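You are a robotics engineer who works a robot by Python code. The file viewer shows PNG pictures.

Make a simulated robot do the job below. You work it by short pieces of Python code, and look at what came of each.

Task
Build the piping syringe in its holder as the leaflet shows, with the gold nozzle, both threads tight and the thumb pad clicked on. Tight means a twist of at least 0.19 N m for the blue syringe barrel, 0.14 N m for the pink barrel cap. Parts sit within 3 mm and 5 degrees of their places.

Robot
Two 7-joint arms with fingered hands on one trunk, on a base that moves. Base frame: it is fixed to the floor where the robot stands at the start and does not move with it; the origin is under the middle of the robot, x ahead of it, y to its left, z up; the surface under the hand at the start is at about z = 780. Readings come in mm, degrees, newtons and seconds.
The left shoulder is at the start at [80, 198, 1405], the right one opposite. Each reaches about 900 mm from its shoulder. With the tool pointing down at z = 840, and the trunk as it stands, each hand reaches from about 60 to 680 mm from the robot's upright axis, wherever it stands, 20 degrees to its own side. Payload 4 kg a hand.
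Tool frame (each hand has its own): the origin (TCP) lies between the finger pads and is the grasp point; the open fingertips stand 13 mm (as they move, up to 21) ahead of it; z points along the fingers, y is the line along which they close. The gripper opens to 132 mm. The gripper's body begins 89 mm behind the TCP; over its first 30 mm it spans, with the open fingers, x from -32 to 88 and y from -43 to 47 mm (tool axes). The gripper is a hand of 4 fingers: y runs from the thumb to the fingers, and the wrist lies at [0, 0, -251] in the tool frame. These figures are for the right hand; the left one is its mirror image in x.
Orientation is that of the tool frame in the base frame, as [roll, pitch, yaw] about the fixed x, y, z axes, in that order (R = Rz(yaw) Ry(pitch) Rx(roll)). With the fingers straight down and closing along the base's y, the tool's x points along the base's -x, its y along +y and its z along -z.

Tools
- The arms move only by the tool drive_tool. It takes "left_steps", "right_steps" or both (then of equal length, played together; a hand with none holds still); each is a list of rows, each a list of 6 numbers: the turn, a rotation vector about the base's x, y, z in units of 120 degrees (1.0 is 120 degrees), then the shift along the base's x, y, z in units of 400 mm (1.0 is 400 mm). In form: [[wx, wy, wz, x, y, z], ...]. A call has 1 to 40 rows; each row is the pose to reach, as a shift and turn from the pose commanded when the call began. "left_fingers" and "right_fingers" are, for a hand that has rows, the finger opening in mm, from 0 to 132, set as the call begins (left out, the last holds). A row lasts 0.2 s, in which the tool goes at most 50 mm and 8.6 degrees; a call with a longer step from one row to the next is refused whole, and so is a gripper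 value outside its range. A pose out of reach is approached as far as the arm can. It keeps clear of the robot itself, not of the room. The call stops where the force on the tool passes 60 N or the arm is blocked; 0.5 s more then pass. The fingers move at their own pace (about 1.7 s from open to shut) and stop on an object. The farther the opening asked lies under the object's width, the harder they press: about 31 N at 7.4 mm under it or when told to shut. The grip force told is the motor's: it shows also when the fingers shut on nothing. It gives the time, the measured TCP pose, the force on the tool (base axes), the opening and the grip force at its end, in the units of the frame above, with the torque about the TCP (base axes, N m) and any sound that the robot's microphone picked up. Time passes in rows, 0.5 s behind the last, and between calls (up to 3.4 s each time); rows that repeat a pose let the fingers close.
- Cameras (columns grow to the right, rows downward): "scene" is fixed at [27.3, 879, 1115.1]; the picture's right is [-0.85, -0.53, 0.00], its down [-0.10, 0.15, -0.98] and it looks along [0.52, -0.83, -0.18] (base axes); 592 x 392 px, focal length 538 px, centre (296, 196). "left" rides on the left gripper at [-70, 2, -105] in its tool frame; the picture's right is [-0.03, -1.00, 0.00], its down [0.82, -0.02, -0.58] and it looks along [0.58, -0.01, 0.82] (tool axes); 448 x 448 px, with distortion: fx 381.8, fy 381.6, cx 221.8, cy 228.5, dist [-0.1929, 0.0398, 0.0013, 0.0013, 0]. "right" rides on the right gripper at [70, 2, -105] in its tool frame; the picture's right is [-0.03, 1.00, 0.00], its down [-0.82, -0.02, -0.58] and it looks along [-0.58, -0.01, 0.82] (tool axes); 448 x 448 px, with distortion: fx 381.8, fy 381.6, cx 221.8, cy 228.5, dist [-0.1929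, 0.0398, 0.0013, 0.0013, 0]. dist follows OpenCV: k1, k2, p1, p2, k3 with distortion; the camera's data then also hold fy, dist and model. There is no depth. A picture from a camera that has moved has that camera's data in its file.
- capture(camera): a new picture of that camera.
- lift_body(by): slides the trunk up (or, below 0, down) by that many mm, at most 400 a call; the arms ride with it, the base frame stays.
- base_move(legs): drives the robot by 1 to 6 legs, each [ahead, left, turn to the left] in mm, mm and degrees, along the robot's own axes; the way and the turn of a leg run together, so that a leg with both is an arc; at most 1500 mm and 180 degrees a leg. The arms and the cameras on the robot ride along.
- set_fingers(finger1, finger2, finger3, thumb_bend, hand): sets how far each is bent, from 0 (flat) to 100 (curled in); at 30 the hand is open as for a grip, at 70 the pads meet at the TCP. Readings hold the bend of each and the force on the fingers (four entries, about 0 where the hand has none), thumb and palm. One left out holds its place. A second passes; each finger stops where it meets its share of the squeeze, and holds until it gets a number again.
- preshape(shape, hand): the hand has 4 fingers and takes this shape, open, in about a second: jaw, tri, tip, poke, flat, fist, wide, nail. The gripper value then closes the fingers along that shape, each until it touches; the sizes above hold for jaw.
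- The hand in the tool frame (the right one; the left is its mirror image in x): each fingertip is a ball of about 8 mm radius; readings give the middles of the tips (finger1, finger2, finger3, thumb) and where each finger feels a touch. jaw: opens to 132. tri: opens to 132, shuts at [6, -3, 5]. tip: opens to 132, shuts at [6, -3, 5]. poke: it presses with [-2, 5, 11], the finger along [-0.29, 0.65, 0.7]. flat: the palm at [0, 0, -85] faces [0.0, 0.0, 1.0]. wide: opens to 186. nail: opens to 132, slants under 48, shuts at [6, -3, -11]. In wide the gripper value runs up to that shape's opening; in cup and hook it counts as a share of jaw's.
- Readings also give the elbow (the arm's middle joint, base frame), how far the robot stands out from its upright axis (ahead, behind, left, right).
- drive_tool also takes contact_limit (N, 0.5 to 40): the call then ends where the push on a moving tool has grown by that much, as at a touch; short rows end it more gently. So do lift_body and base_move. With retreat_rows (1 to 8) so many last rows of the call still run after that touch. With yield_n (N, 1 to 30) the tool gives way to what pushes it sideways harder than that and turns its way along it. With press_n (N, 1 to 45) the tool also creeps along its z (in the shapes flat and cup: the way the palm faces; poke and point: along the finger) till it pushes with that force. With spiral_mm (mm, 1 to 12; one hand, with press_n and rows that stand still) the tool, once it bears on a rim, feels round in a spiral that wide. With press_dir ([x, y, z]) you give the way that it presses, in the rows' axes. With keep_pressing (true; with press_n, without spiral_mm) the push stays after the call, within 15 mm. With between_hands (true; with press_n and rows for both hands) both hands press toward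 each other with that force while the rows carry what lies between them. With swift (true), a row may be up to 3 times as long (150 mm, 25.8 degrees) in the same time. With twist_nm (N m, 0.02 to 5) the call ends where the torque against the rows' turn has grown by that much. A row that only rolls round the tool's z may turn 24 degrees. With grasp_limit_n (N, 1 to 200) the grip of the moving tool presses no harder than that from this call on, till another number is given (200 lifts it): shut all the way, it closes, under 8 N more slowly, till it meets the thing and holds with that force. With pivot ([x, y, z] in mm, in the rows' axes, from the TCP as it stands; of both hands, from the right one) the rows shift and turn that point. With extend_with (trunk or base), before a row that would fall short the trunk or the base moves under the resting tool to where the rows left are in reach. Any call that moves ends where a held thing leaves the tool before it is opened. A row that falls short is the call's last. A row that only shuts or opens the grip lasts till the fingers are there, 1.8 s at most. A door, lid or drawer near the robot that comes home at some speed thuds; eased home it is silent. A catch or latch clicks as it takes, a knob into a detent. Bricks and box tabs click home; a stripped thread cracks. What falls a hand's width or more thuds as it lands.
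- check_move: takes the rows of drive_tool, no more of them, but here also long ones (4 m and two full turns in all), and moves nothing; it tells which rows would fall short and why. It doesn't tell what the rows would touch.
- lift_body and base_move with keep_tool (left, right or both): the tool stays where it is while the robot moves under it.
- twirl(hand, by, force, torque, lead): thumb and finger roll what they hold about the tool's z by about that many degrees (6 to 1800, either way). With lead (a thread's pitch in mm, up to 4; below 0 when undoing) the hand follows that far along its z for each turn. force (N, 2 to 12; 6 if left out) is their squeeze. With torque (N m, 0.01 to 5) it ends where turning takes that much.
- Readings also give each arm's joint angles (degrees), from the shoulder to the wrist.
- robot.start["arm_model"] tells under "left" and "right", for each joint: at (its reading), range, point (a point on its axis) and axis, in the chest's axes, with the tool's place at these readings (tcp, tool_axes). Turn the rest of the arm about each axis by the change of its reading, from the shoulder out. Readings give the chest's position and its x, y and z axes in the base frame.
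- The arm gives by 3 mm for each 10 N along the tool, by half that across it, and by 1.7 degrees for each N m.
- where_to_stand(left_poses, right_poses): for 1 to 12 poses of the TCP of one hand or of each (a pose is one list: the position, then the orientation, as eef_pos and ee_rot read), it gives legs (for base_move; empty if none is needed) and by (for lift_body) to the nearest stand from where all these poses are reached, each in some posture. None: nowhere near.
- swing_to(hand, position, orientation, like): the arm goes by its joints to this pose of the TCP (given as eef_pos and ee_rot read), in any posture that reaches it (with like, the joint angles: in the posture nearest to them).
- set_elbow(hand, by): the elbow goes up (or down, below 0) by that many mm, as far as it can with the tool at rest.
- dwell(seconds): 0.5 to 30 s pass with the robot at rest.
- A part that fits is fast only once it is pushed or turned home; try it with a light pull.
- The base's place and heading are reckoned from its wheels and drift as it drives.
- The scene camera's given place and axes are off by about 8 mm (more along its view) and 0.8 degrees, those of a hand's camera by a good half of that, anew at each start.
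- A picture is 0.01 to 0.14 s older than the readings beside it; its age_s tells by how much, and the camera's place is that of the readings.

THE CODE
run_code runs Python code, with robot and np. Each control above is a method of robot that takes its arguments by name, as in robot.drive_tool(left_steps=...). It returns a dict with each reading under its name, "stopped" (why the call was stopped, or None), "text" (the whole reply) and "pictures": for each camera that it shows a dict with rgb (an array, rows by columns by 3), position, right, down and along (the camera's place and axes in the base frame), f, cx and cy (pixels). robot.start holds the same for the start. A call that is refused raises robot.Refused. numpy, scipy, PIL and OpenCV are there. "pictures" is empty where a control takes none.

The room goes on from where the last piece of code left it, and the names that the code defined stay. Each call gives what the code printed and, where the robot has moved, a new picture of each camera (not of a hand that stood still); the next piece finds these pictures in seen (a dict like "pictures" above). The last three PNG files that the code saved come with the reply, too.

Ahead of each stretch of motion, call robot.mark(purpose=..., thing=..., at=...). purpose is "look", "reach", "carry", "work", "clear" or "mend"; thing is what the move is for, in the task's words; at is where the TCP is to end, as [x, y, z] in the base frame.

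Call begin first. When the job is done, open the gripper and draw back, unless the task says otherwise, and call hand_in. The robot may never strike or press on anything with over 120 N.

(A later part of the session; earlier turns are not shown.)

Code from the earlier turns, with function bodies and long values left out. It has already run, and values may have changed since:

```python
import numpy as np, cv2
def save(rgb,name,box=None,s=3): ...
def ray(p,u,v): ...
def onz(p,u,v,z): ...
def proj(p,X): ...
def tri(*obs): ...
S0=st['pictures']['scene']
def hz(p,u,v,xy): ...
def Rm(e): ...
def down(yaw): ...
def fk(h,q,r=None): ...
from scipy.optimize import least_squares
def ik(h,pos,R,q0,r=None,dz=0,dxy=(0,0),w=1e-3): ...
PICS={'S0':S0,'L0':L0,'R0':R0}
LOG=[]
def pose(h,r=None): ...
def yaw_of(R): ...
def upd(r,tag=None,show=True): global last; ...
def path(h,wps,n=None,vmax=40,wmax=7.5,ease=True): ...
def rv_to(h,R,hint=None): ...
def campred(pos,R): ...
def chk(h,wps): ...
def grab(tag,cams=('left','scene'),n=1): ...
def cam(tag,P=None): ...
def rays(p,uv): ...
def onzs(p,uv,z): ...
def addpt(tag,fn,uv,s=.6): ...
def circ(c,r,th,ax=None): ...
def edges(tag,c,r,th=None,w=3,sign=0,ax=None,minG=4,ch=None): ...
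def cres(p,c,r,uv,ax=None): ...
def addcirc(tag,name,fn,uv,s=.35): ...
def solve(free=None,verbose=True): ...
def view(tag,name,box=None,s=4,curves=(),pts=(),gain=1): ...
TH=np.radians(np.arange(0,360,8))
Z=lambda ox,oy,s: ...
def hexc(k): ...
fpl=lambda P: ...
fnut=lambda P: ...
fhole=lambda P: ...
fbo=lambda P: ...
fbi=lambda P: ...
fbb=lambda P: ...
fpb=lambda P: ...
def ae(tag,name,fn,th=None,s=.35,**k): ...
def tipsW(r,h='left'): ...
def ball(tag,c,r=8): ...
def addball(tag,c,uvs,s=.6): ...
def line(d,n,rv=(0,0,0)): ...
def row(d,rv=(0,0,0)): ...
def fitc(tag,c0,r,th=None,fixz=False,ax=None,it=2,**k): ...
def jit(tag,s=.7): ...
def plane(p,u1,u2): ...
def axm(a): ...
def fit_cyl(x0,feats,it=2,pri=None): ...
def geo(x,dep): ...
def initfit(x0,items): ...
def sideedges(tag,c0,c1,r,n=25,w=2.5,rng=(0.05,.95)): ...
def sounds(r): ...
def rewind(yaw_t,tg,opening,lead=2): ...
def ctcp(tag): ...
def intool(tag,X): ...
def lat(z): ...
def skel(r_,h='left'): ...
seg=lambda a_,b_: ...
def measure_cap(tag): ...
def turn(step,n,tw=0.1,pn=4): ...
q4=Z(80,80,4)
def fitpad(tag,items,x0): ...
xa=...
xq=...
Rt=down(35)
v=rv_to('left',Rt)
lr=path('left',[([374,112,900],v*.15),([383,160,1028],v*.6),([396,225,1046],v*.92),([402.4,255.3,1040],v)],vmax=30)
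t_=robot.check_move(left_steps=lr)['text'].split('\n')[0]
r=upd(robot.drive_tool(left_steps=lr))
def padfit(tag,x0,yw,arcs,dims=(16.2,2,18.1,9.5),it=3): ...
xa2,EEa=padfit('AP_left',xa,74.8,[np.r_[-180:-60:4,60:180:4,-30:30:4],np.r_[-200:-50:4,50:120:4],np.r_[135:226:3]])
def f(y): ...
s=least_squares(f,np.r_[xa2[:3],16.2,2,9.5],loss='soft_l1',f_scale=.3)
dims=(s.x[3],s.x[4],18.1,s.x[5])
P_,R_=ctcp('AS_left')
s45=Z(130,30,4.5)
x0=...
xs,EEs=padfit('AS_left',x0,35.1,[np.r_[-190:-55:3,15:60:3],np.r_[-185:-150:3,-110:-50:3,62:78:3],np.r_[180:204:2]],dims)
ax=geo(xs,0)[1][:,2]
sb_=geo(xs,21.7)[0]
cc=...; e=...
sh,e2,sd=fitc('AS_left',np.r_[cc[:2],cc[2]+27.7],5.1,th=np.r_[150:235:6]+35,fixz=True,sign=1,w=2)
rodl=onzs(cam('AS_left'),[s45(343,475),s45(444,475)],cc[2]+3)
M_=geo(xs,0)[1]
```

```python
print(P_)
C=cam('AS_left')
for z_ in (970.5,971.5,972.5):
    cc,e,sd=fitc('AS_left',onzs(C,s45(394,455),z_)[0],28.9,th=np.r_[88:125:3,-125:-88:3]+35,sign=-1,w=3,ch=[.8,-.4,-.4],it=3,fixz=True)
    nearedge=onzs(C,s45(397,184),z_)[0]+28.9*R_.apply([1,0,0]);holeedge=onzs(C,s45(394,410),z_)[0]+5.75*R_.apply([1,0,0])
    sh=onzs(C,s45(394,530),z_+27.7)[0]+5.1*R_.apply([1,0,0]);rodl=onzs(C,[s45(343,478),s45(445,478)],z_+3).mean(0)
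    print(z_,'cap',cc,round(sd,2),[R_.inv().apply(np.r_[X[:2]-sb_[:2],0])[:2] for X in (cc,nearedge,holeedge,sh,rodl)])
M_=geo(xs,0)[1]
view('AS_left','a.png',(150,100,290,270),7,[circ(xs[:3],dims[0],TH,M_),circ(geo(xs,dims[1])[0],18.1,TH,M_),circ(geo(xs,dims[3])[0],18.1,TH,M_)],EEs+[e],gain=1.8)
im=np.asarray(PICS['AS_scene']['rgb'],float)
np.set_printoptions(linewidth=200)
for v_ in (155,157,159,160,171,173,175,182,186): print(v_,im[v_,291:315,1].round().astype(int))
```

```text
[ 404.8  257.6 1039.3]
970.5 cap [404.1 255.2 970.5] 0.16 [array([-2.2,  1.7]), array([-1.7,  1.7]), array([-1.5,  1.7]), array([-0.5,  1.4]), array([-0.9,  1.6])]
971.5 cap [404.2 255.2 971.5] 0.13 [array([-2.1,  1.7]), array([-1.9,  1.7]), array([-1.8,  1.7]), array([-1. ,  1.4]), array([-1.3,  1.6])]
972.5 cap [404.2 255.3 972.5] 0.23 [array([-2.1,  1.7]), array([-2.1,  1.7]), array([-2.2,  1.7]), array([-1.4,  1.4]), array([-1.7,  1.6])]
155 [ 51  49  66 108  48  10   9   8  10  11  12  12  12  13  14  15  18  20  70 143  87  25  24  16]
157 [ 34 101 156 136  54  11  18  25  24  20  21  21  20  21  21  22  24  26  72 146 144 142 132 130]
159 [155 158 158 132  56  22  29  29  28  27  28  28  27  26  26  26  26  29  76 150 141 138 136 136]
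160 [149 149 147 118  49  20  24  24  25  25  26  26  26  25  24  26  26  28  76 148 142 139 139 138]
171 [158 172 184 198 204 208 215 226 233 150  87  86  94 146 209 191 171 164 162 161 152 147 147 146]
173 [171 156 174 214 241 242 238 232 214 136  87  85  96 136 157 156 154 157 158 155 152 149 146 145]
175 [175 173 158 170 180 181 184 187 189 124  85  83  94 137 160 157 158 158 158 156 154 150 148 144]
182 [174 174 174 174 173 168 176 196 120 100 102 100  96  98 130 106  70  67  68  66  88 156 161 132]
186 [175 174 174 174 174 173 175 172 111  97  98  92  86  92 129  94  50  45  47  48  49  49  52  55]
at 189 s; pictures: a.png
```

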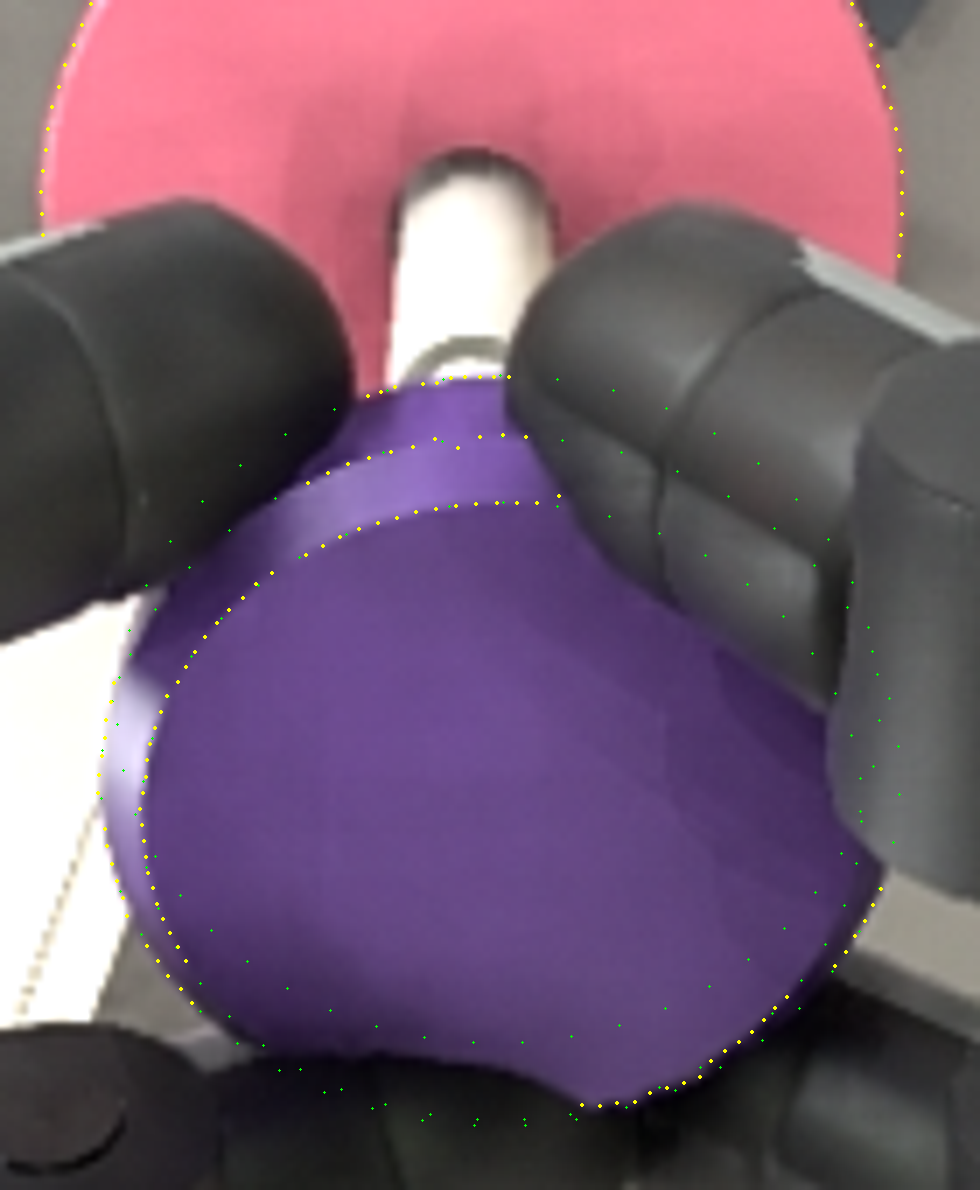

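```python
p,R=pose('left');piv=R.apply([.3,-.1,18]);rv=np.array([-.8,2.0,0]);d=np.array([.53,-1.46,-6.5])
r=upd(robot.drive_tool(left_steps=[row(d*f,rv*f) for f in (.35,.75,1)],pivot=list(map(float,piv))))
grab('AT',n=4)
def padcheck(tag,xprev,tprev):
    P_,R_=ctcp(tag+'_left');P0,R0_=ctcp(tprev+'_left');D=R_*R0_.inv();a_=D.apply(geo(xprev,0)[1][:,2]);x0=np.r_[P_+D.apply(xprev[:3]-P0),np.degrees(np.arctan(a_[:2]/a_[2]))]
    xs,EEs=padfit(tag+'_left',x0,35.1,[np.r_[-190:-55:3,15:60:3],np.r_[-185:-150:3,-110:-50:3,62:78:3],np.r_[180:204:2]],dims);sb_=geo(xs,21.7)[0]
    cc,e,sd=fitc(tag+'_left',np.array([404.2,255.2,971.5]),28.9,th=np.r_[100:135:3,-135:-100:3]+35,sign=-1,w=5,ch=[.8,-.4,-.4],it=3,fixz=True)
    print('tcp',P_,'pad',xs,'stem bottom',sb_,'cap',cc,round(sd,2),'cap - stem in tool',R_.inv().apply(np.r_[cc[:2]-sb_[:2],0])[:2]);return xs
xt=padcheck('AT',xs,'AS')
im=np.asarray(PICS['AT_scene']['rgb'],float)
for v_ in (162,163,164,165,166,167,168,169,170,171,173,175): print(v_,im[v_,291:315,1].round().astype(int))
view('AT_scene','c.png',(270,125,340,225),11,gain=1.3);view('AT_left','a.png',(150,60,290,270),5.5,gain=1.5)
```

```text
t 190.4 stopped None
 L [404.1, 255.4, 1033.8] [-179.3, 2.0, 35.2] F [-1.1, -0.1, 0.6] M [-0.06, 0.04, 0.02] w 14.2 g 15.7
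 q [4.6, -2.1, 58.8, 57.7, 111.7, 158.1, 51.9] ff [20.9, 10.7, 18.8, 0.0, 9.1, 0.0] chest [-111.6, 25.0, 1423.2]
tcp [ 404.1  255.8 1033.6] pad [ 403.4  255.7 1037.3   -0.3   -0.5] stem bottom [ 403.6  255.9 1015.6] cap [402.5 254.7 971.5] 0.63 cap - stem in tool [-1.6  0.3]
162 [ 55  97 156 150  68  17  21  27  26  23  22  23  23  24  24  24  26  24  61 134 142 142 141 144]
163 [124 150 159 148  68  25  30  31  30  29  29  28  29  29  28  27  29  28  64 135 142 140 140 148]
164 [150 154 154 148  68  23  26  28  28  28  28  28  28  27  27  27  28  26  59 129 150 156 161 168]
165 [151 148 153 152  88  58  50  34  30  30  30  29  29  30  30  32  34  49  70 116 162 179 185 191]
166 [152 145 148 153 147 136 118  88  80  81  84  85  87  91  96 100 107 132 159 186 196 202 208 215]
167 [167 145 143 145 145 145 144 144 148 154 161 168 173 177 181 187 193 198 204 213 218 224 231 235]
168 [173 149 142 143 142 146 151 156 164 176 179 188 192 200 202 206 213 218 225 232 237 239 237 222]
169 [172 167 154 154 157 162 169 177 188 174 106  87 111 187 224 227 232 233 234 230 216 192 172 155]
170 [172 174 172 176 181 186 192 202 208 135  57  48  66 152 238 240 228 211 186 168 157 152 151 146]
171 [157 172 183 198 203 207 215 225 232 141  66  68  80 139 209 190 170 164 163 161 151 147 147 146]
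173 [171 157 174 213 241 242 239 232 216 128  67  69  85 132 158 156 155 157 156 153 152 148 146 145]
175 [174 172 158 169 180 180 182 186 188 118  76  78  90 132 160 158 159 159 158 154 152 150 146 143]
at 190 s; pictures: scene, left, c.png, a.png
```

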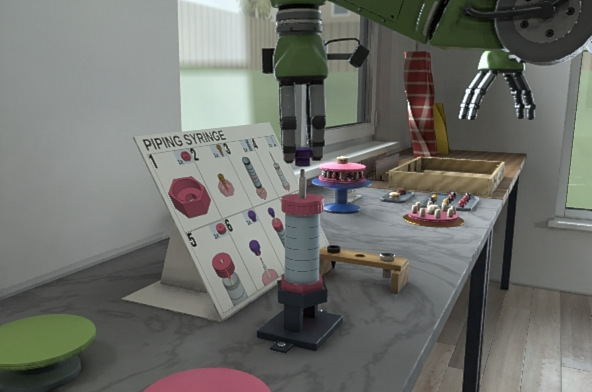

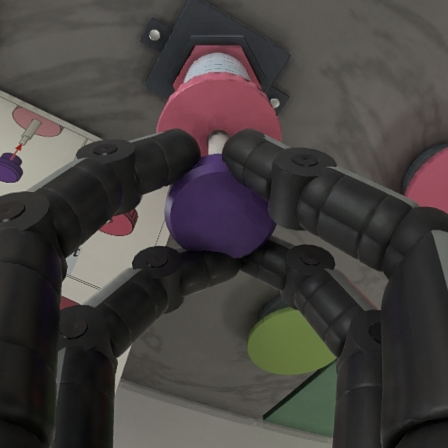

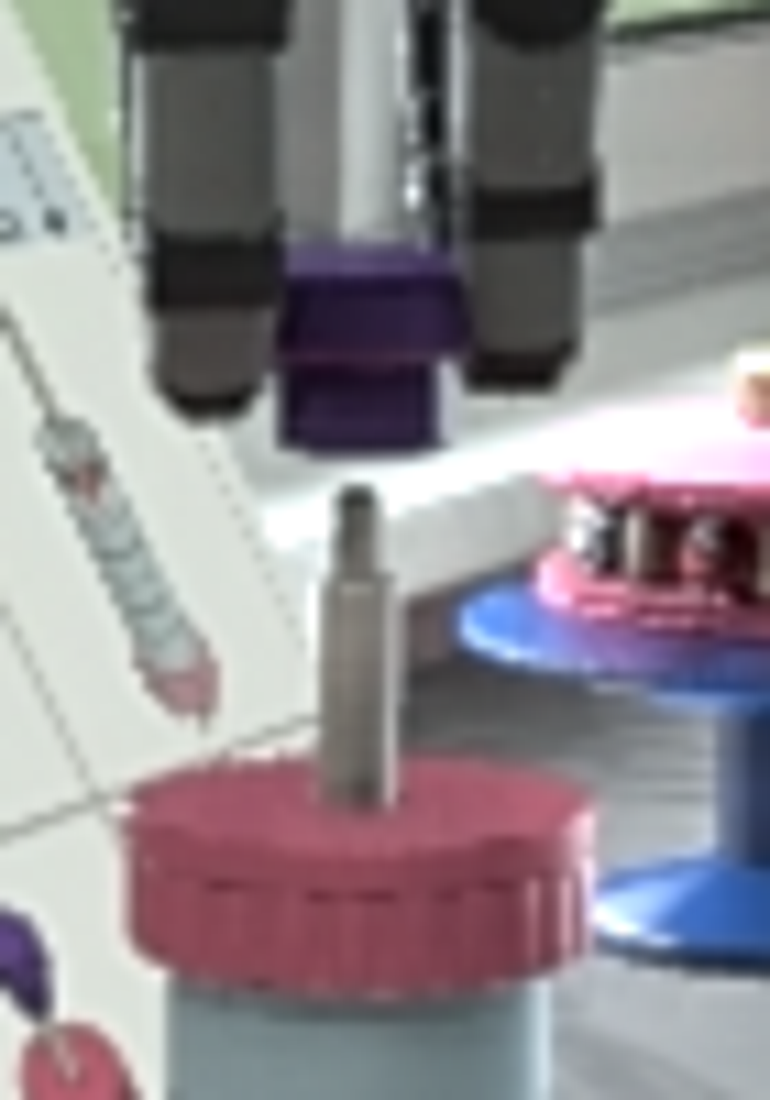

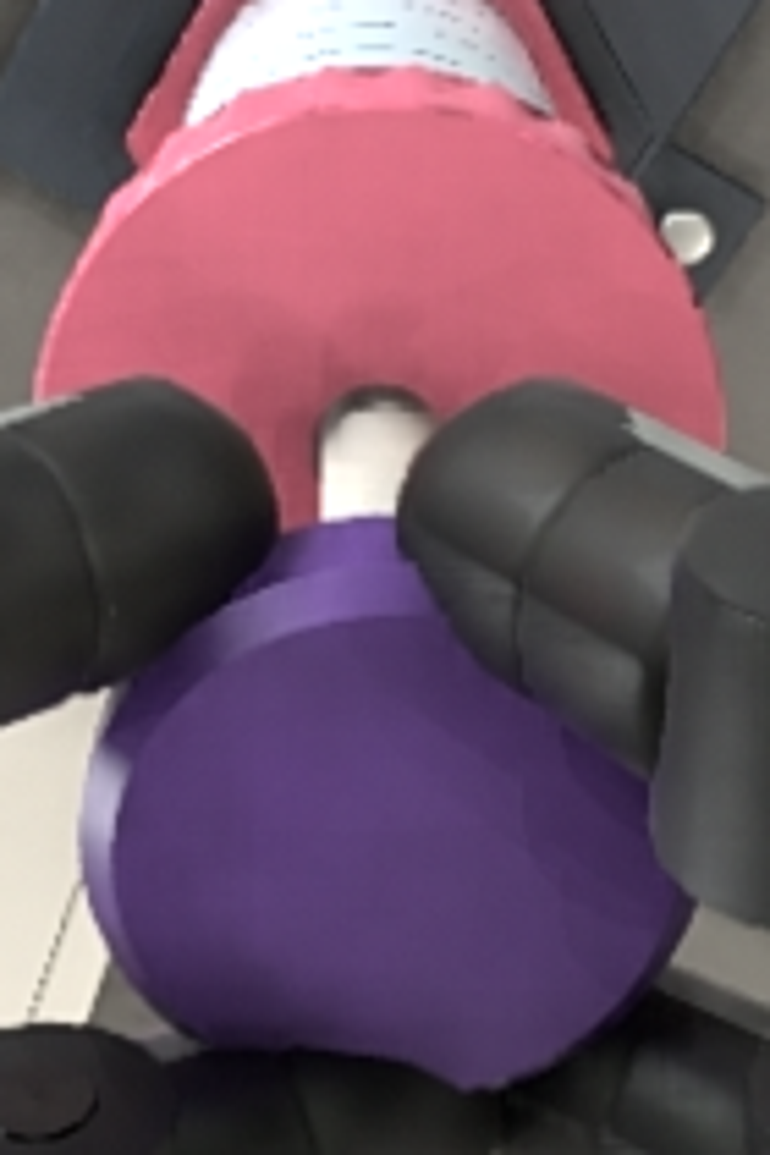

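```python
r=upd(robot.drive_tool(left_steps=[row([-.15,-.25,-z]) for z in np.arange(1.5,21.1,1.5)],contact_limit=5));print(sounds(r),r['left_fingertips'])
grab('AU',n=3)
view('AU_scene','c.png',(270,125,340,225),11,gain=1.3);view('AU_left','a.png',(150,60,290,270),5.5,gain=1.5)
```

```text
t 193.7 stopped stopped in row 14 (left hand): the force on the tool changed by as much as was asked; the commanded pose now lies on the row's line, as far along as the tool got
 L [403.6, 254.9, 1017.4] [-179.4, 2.1, 35.1] F [-0.4, -0.4, 1.6] M [-0.02, 0.02, 0.01] w 14.2 g 15.8
 q [4.5, -0.8, 53.6, 60.7, 114.5, 155.0, 54.7] ff [20.7, 10.9, 19.1, 0.1, 9.7, 0.0] chest [-111.5, 25.1, 1423.2]
["left joints allow a turn about the tool's z of: [250.0, -120.0]", 'heard: snap'] [[-17.9, 13.8, 4.6], [18.2, -0.5, -1.4], [18.0, -12.2, 4.0], [-20.1, -8.1, 1.8]]
at 194 s; pictures: scene, left, c.png, a.png
```

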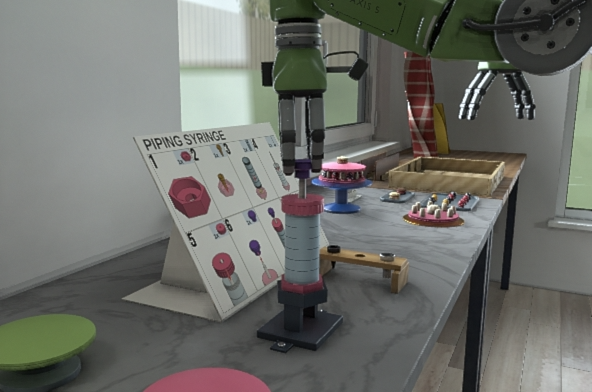

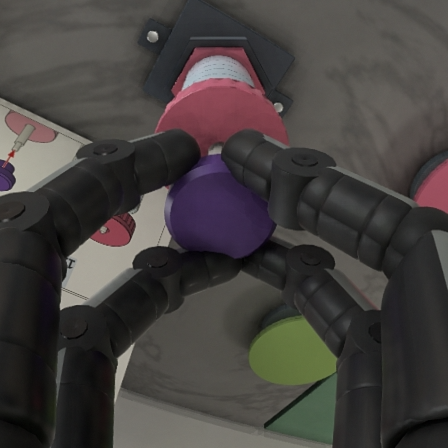

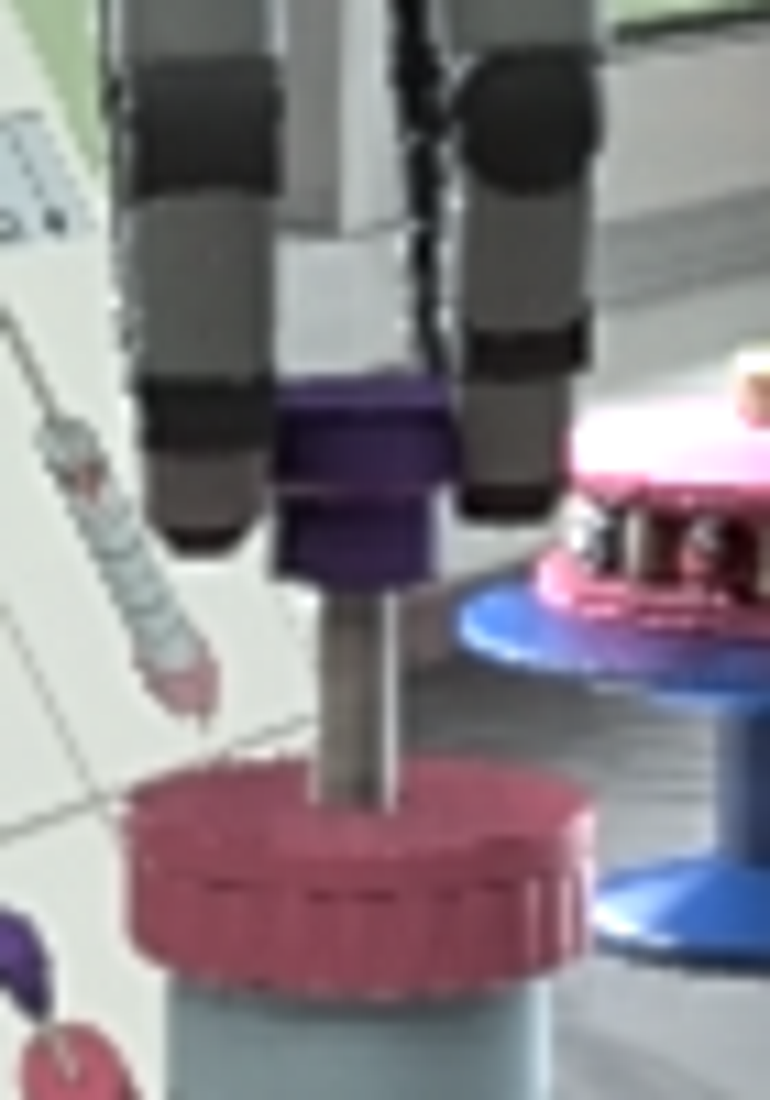

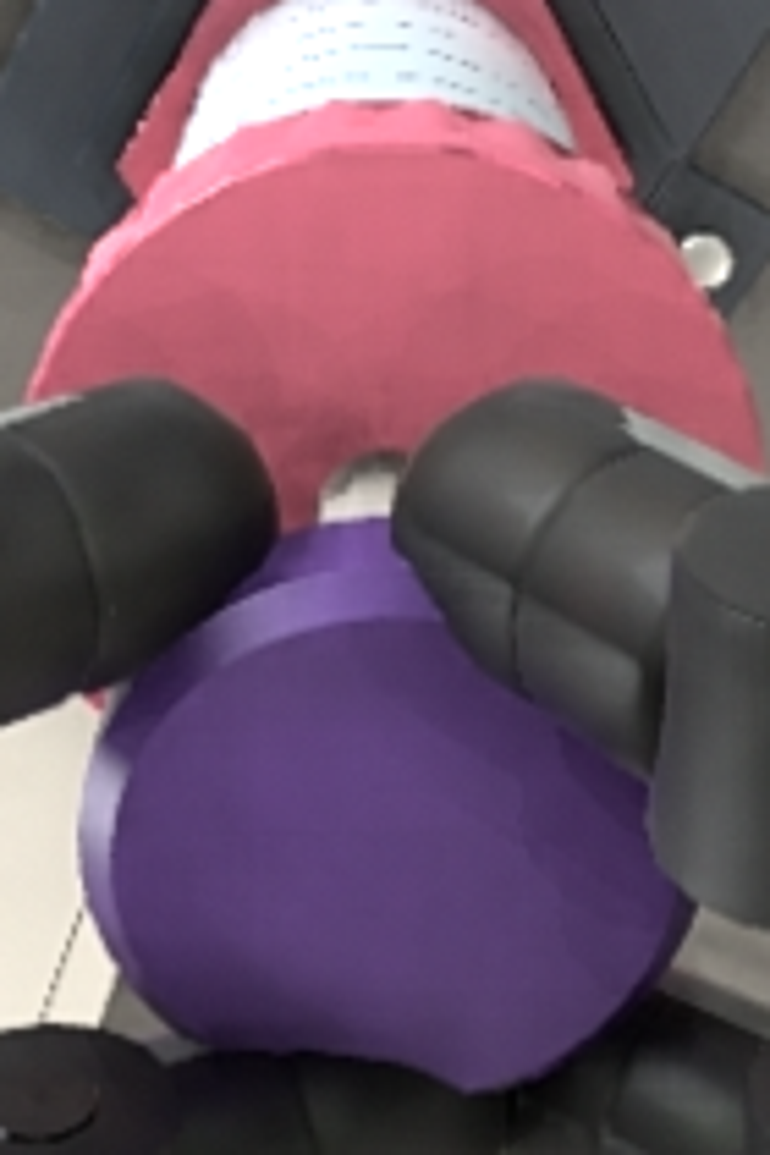

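```python
robot.mark(purpose='work',thing='thumb pad',at=[403.6,254.9,1017])
r=upd(robot.drive_tool(left_steps=[row([0,0,z]) for z in (2,4.5,7)],contact_limit=4));print(sounds(r))
grab('AV',n=3)
view('AV_scene','c.png',(270,125,340,225),11,gain=1.3);view('AV_left','a.png',(150,60,290,270),5.5,gain=1.5)
```

```text
t 194.6 stopped None
 L [403.3, 254.6, 1024.0] [-179.3, 1.9, 35.1] F [0.0, -0.1, -0.1] M [-0.02, 0.0, 0.01] w 14.2 g 16.1
 q [4.5, -1.9, 56.2, 58.6, 115.4, 153.9, 55.7] ff [20.6, 11.0, 19.4, 0.0, 9.7, 0.0] chest [-111.0, 24.6, 1426.5]
["left joints allow a turn about the tool's z of: [250.0, -120.0]"]
at 195 s; pictures: scene, left, c.png, a.png
```

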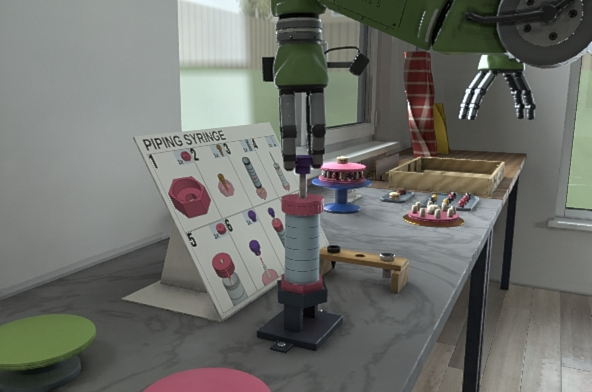

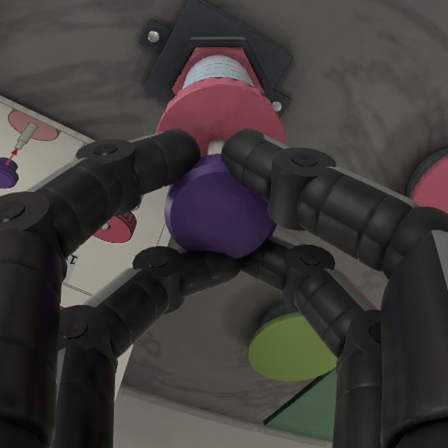

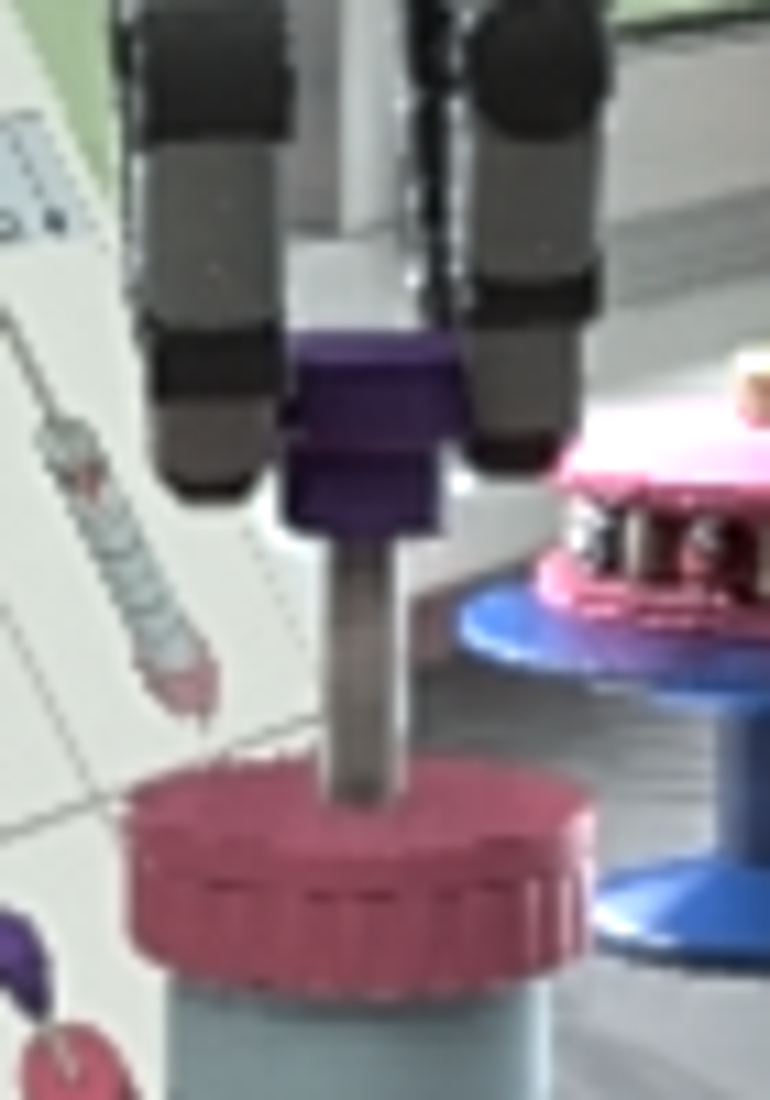

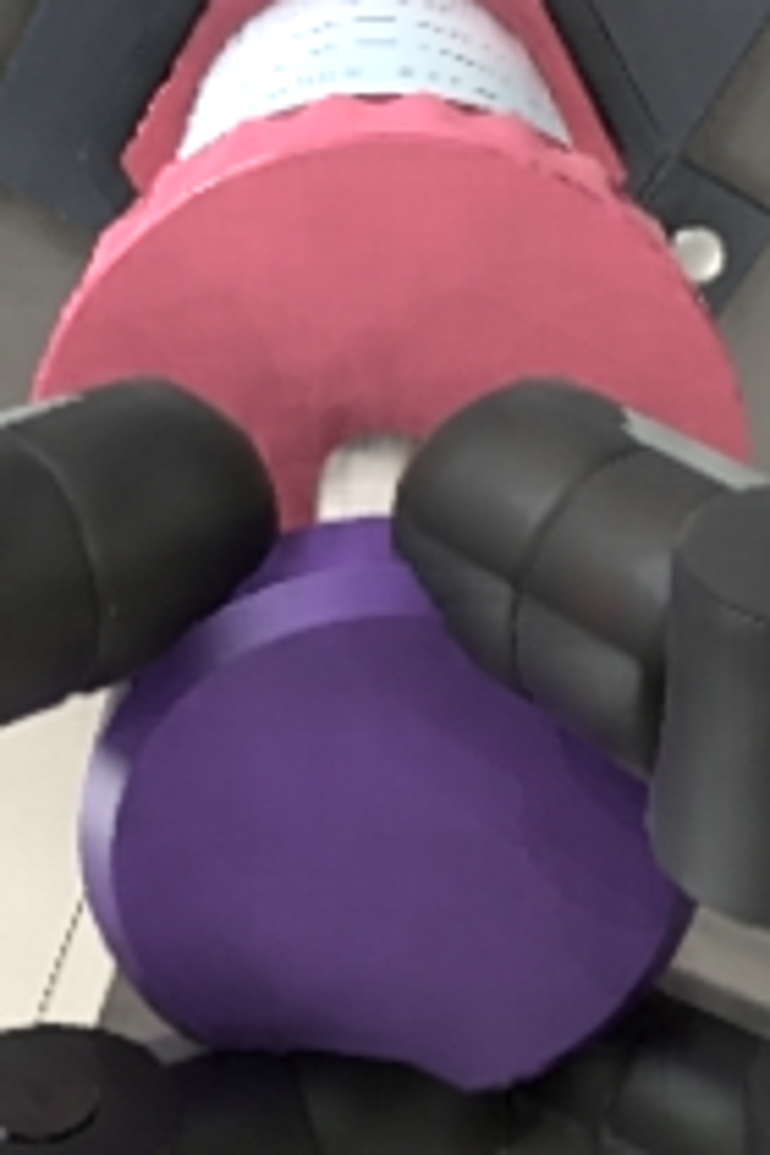

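```python
r=upd(robot.drive_tool(left_steps=[row([0.3,0.2,-z]) for z in np.arange(1.5,13.6,1.5)],contact_limit=9));print(sounds(r))
assert r['stopped'] and r['left_eef_pos'][2]<1019.5
robot.mark(purpose='clear',thing='thumb pad',at=[345,330,1080])
p,R=pose('left')
r=upd(robot.drive_tool(left_steps=[row([0,0,z]) for z in (0,0,0,4,14,30,42)],left_fingers=70));print(sounds(r))
grab('AW',n=3)
view('AW_scene','c.png',(255,125,355,355),5,gain=1.3);view('AW_left','a.png',(130,20,310,260),5,gain=1.4)
```

```text
t 197.1 stopped stopped in row 9 (left hand): the force on the tool changed by as much as was asked; the commanded pose now lies on the row's line, as far along as the tool got
 L [404.6, 254.8, 1017.8] [-179.5, 2.2, 35.1] F [-0.9, 0.1, 2.2] M [-0.04, 0.05, 0.02] w 14.3 g 16.0
 q [4.5, -1.0, 54.0, 59.5, 116.7, 152.5, 56.9] ff [20.7, 11.1, 19.2, 0.0, 10.7, 0.0] chest [-111.1, 24.5, 1426.4]
["left joints allow a turn about the tool's z of: [250.0, -120.0]"]
t 199.5 stopped None
 L [402.4, 256.3, 1057.9] [-179.4, 2.0, 35.1] F [-0.5, -0.1, 0.0] M [0.0, -0.03, 0.01] w 70.6 g 0.0
 q [4.6, -3.6, 66.1, 52.7, 109.5, 160.5, 49.7] ff [0.1, 0.1, 0.0, 0.1, 0.1, 0.1] chest [-110.9, 24.6, 1426.4]
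["left joints allow a turn about the tool's z of: [240.0, -120.0]"]
at 200 s; pictures: scene, left, c.png, a.png
```

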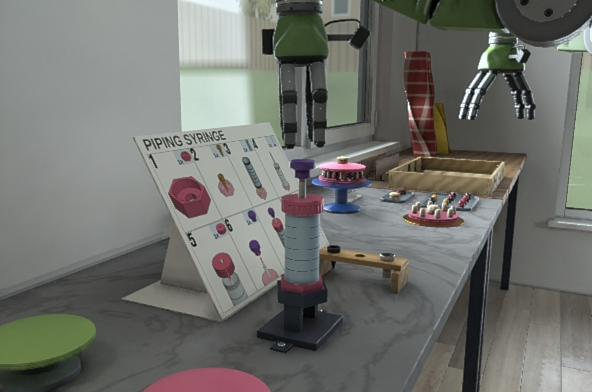

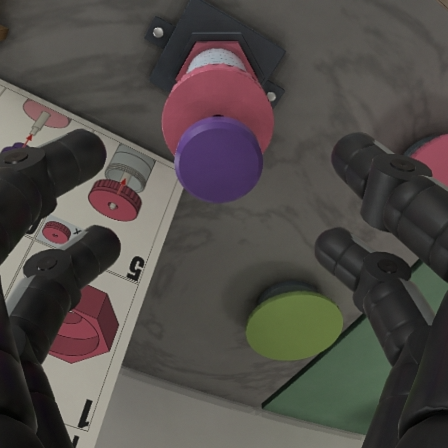

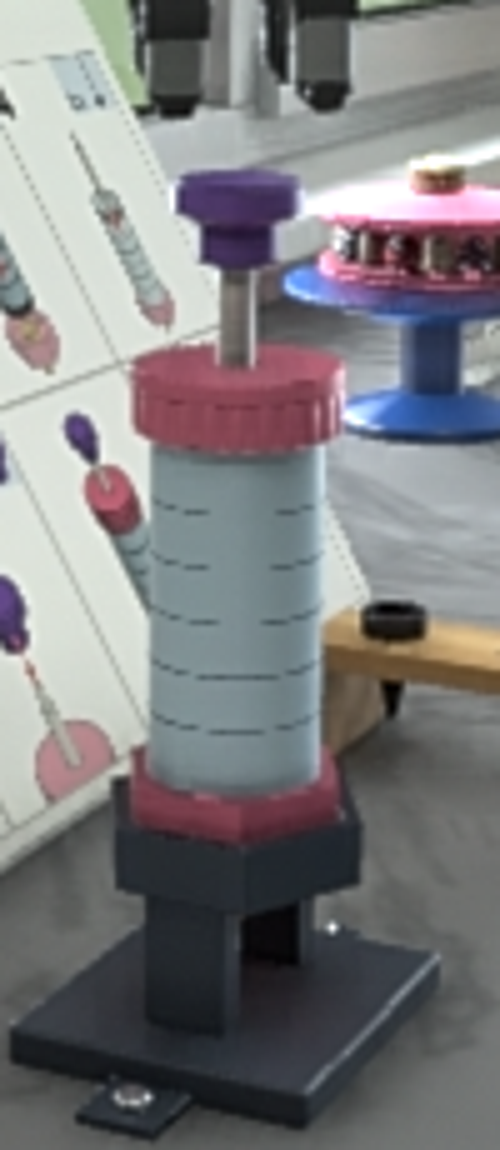

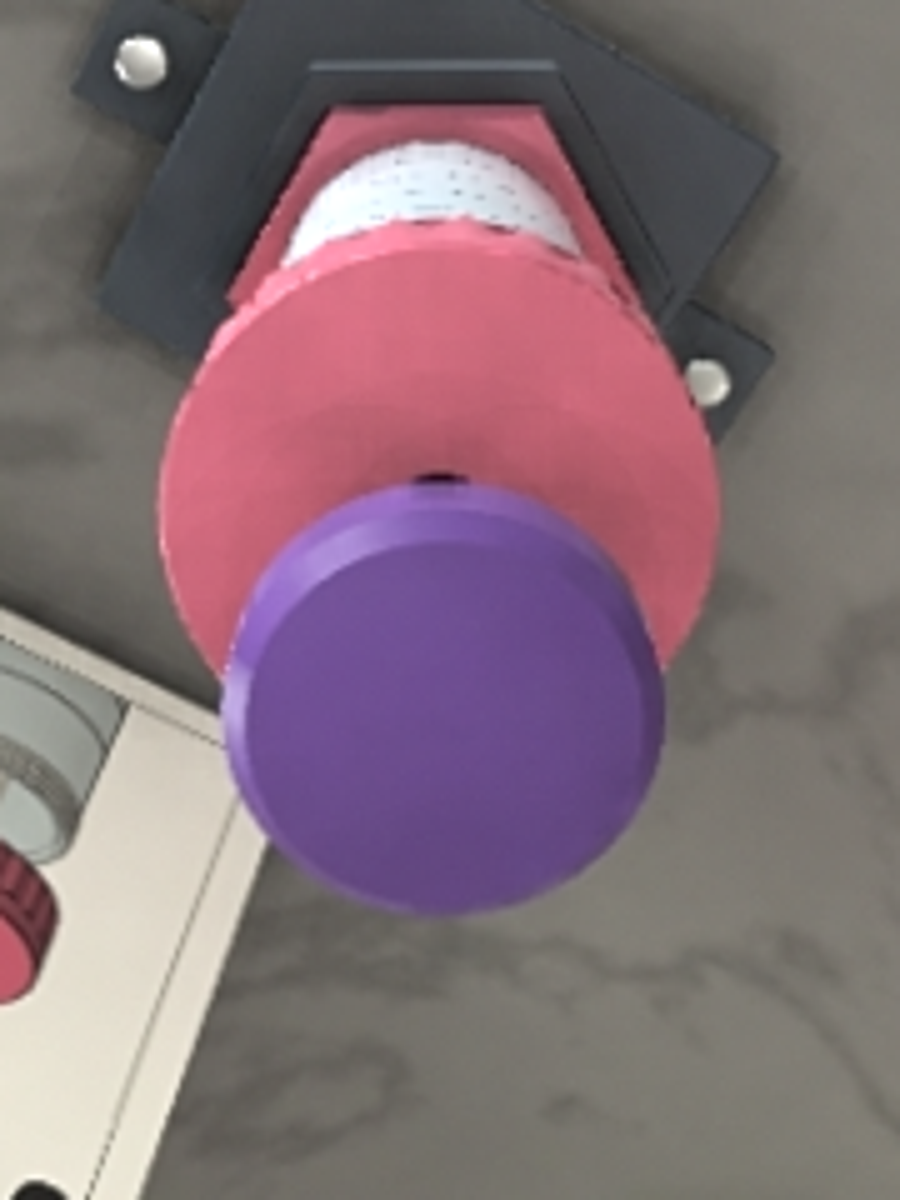

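```python
lr=path('left',[([335,385,1085],rv_to('left',down(35)))],vmax=30)
t_=robot.check_move(left_steps=lr)['text'].split('\n')[0];print(len(lr),t_);assert 'every row' in t_
r=upd(robot.drive_tool(left_steps=lr,left_fingers=132))
grab('END',n=3)
a_=np.asarray(PICS['END_scene']['rgb'],float);b_=np.asarray(S0['rgb'],float)
save(np.vstack([a_[110:],b_[110:]]),'a.png',None,2.2)
save(np.clip(np.abs(a_-b_)*4,0,255),'b.png',None,2.2)
print([l for x in LOG for l in x.get('text','').split('\n') if l.startswith('heard')])
```

```text
7 every row is in reach
t 201.9 stopped None
 L [335.3, 384.7, 1085.7] [179.9, 0.1, 35.0] F [-0.3, -0.5, -0.5] M [-0.03, -0.03, 0.05] w 131.1 g 0.2
 q [23.7, -18.0, 83.4, 51.9, 108.6, 161.1, 29.9] ff [0.0, 0.0, 0.1, 0.0, 0.0, 0.0] chest [-112.2, 24.7, 1427.5]
['heard: snap']
at 202 s; pictures: scene, left, a.png, b.png
```

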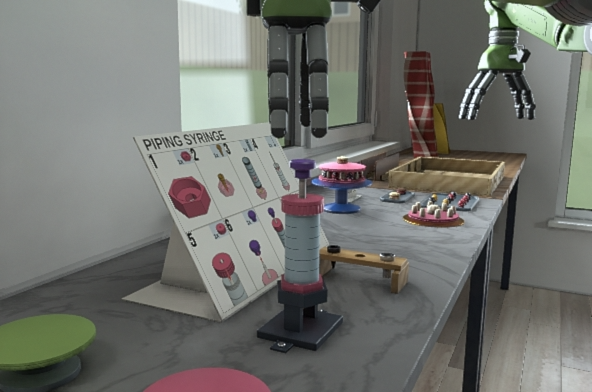

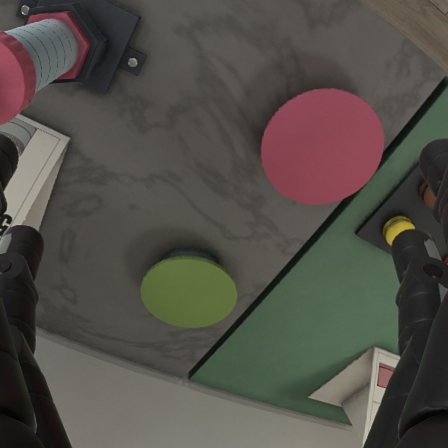

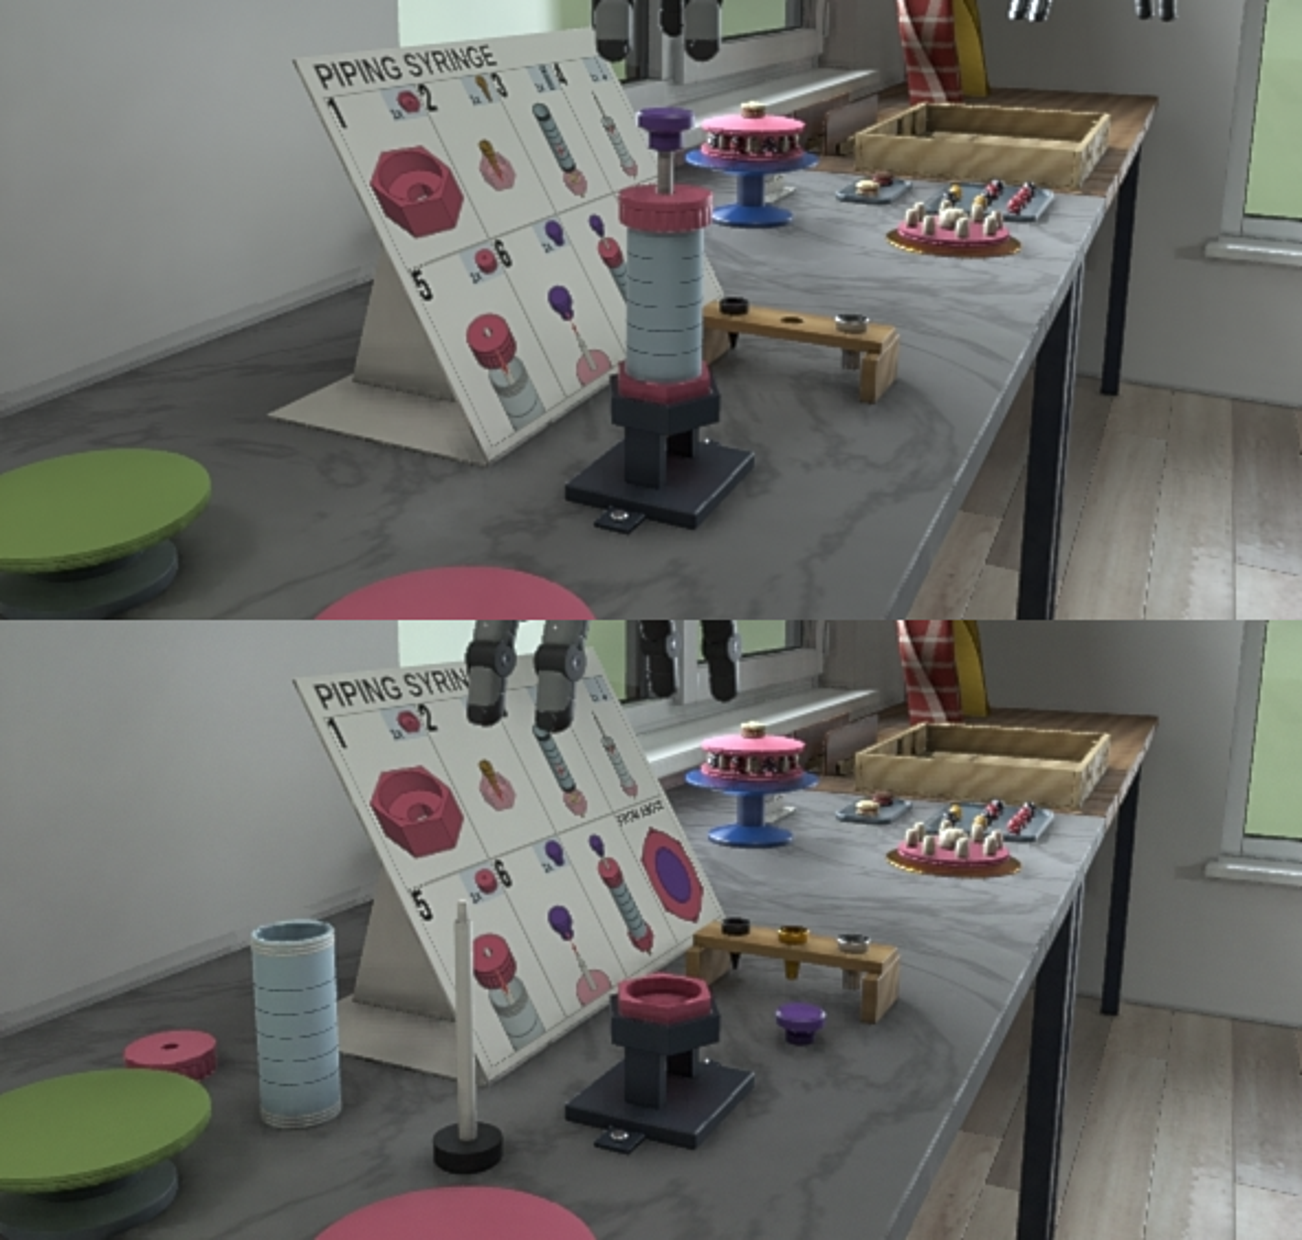

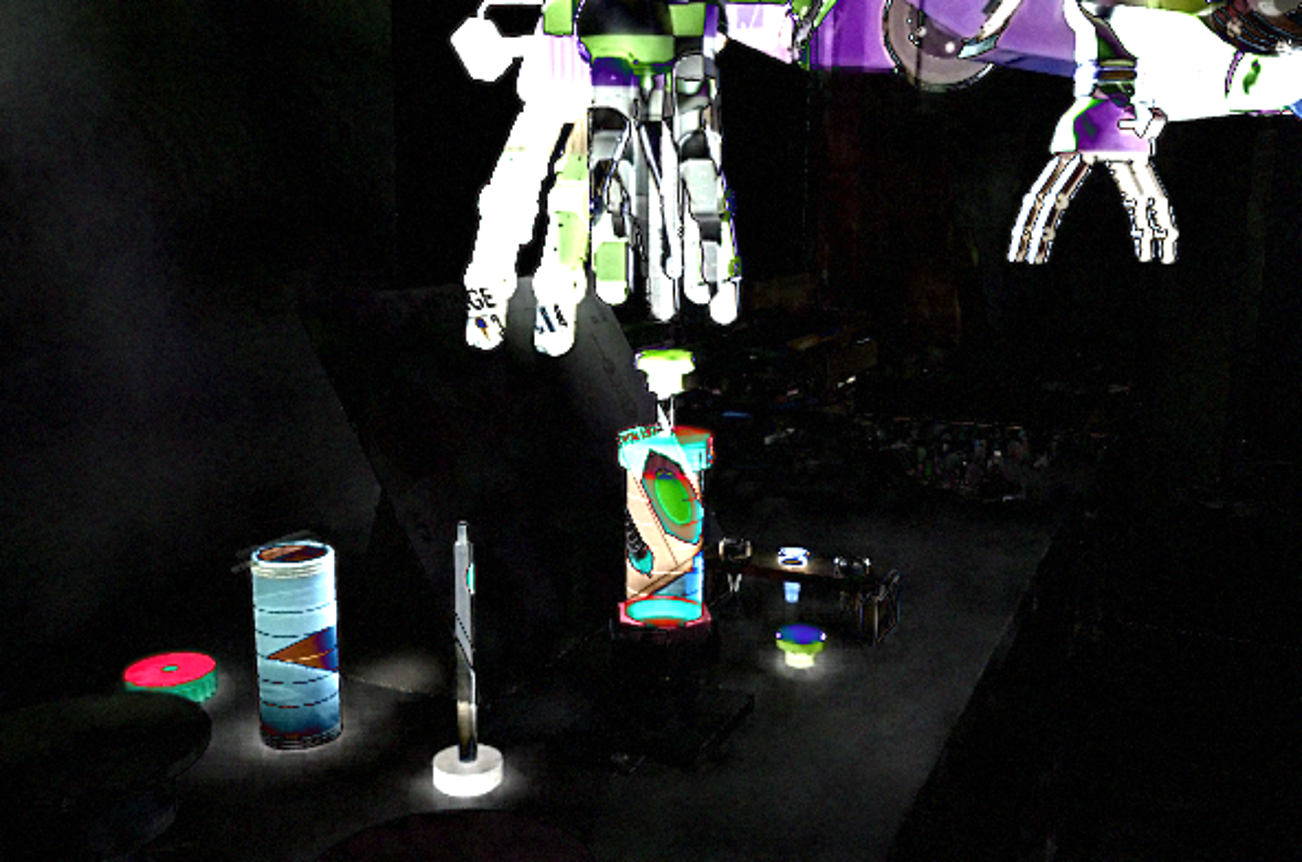

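Request:
hand_in()

```text
Handed in.
```

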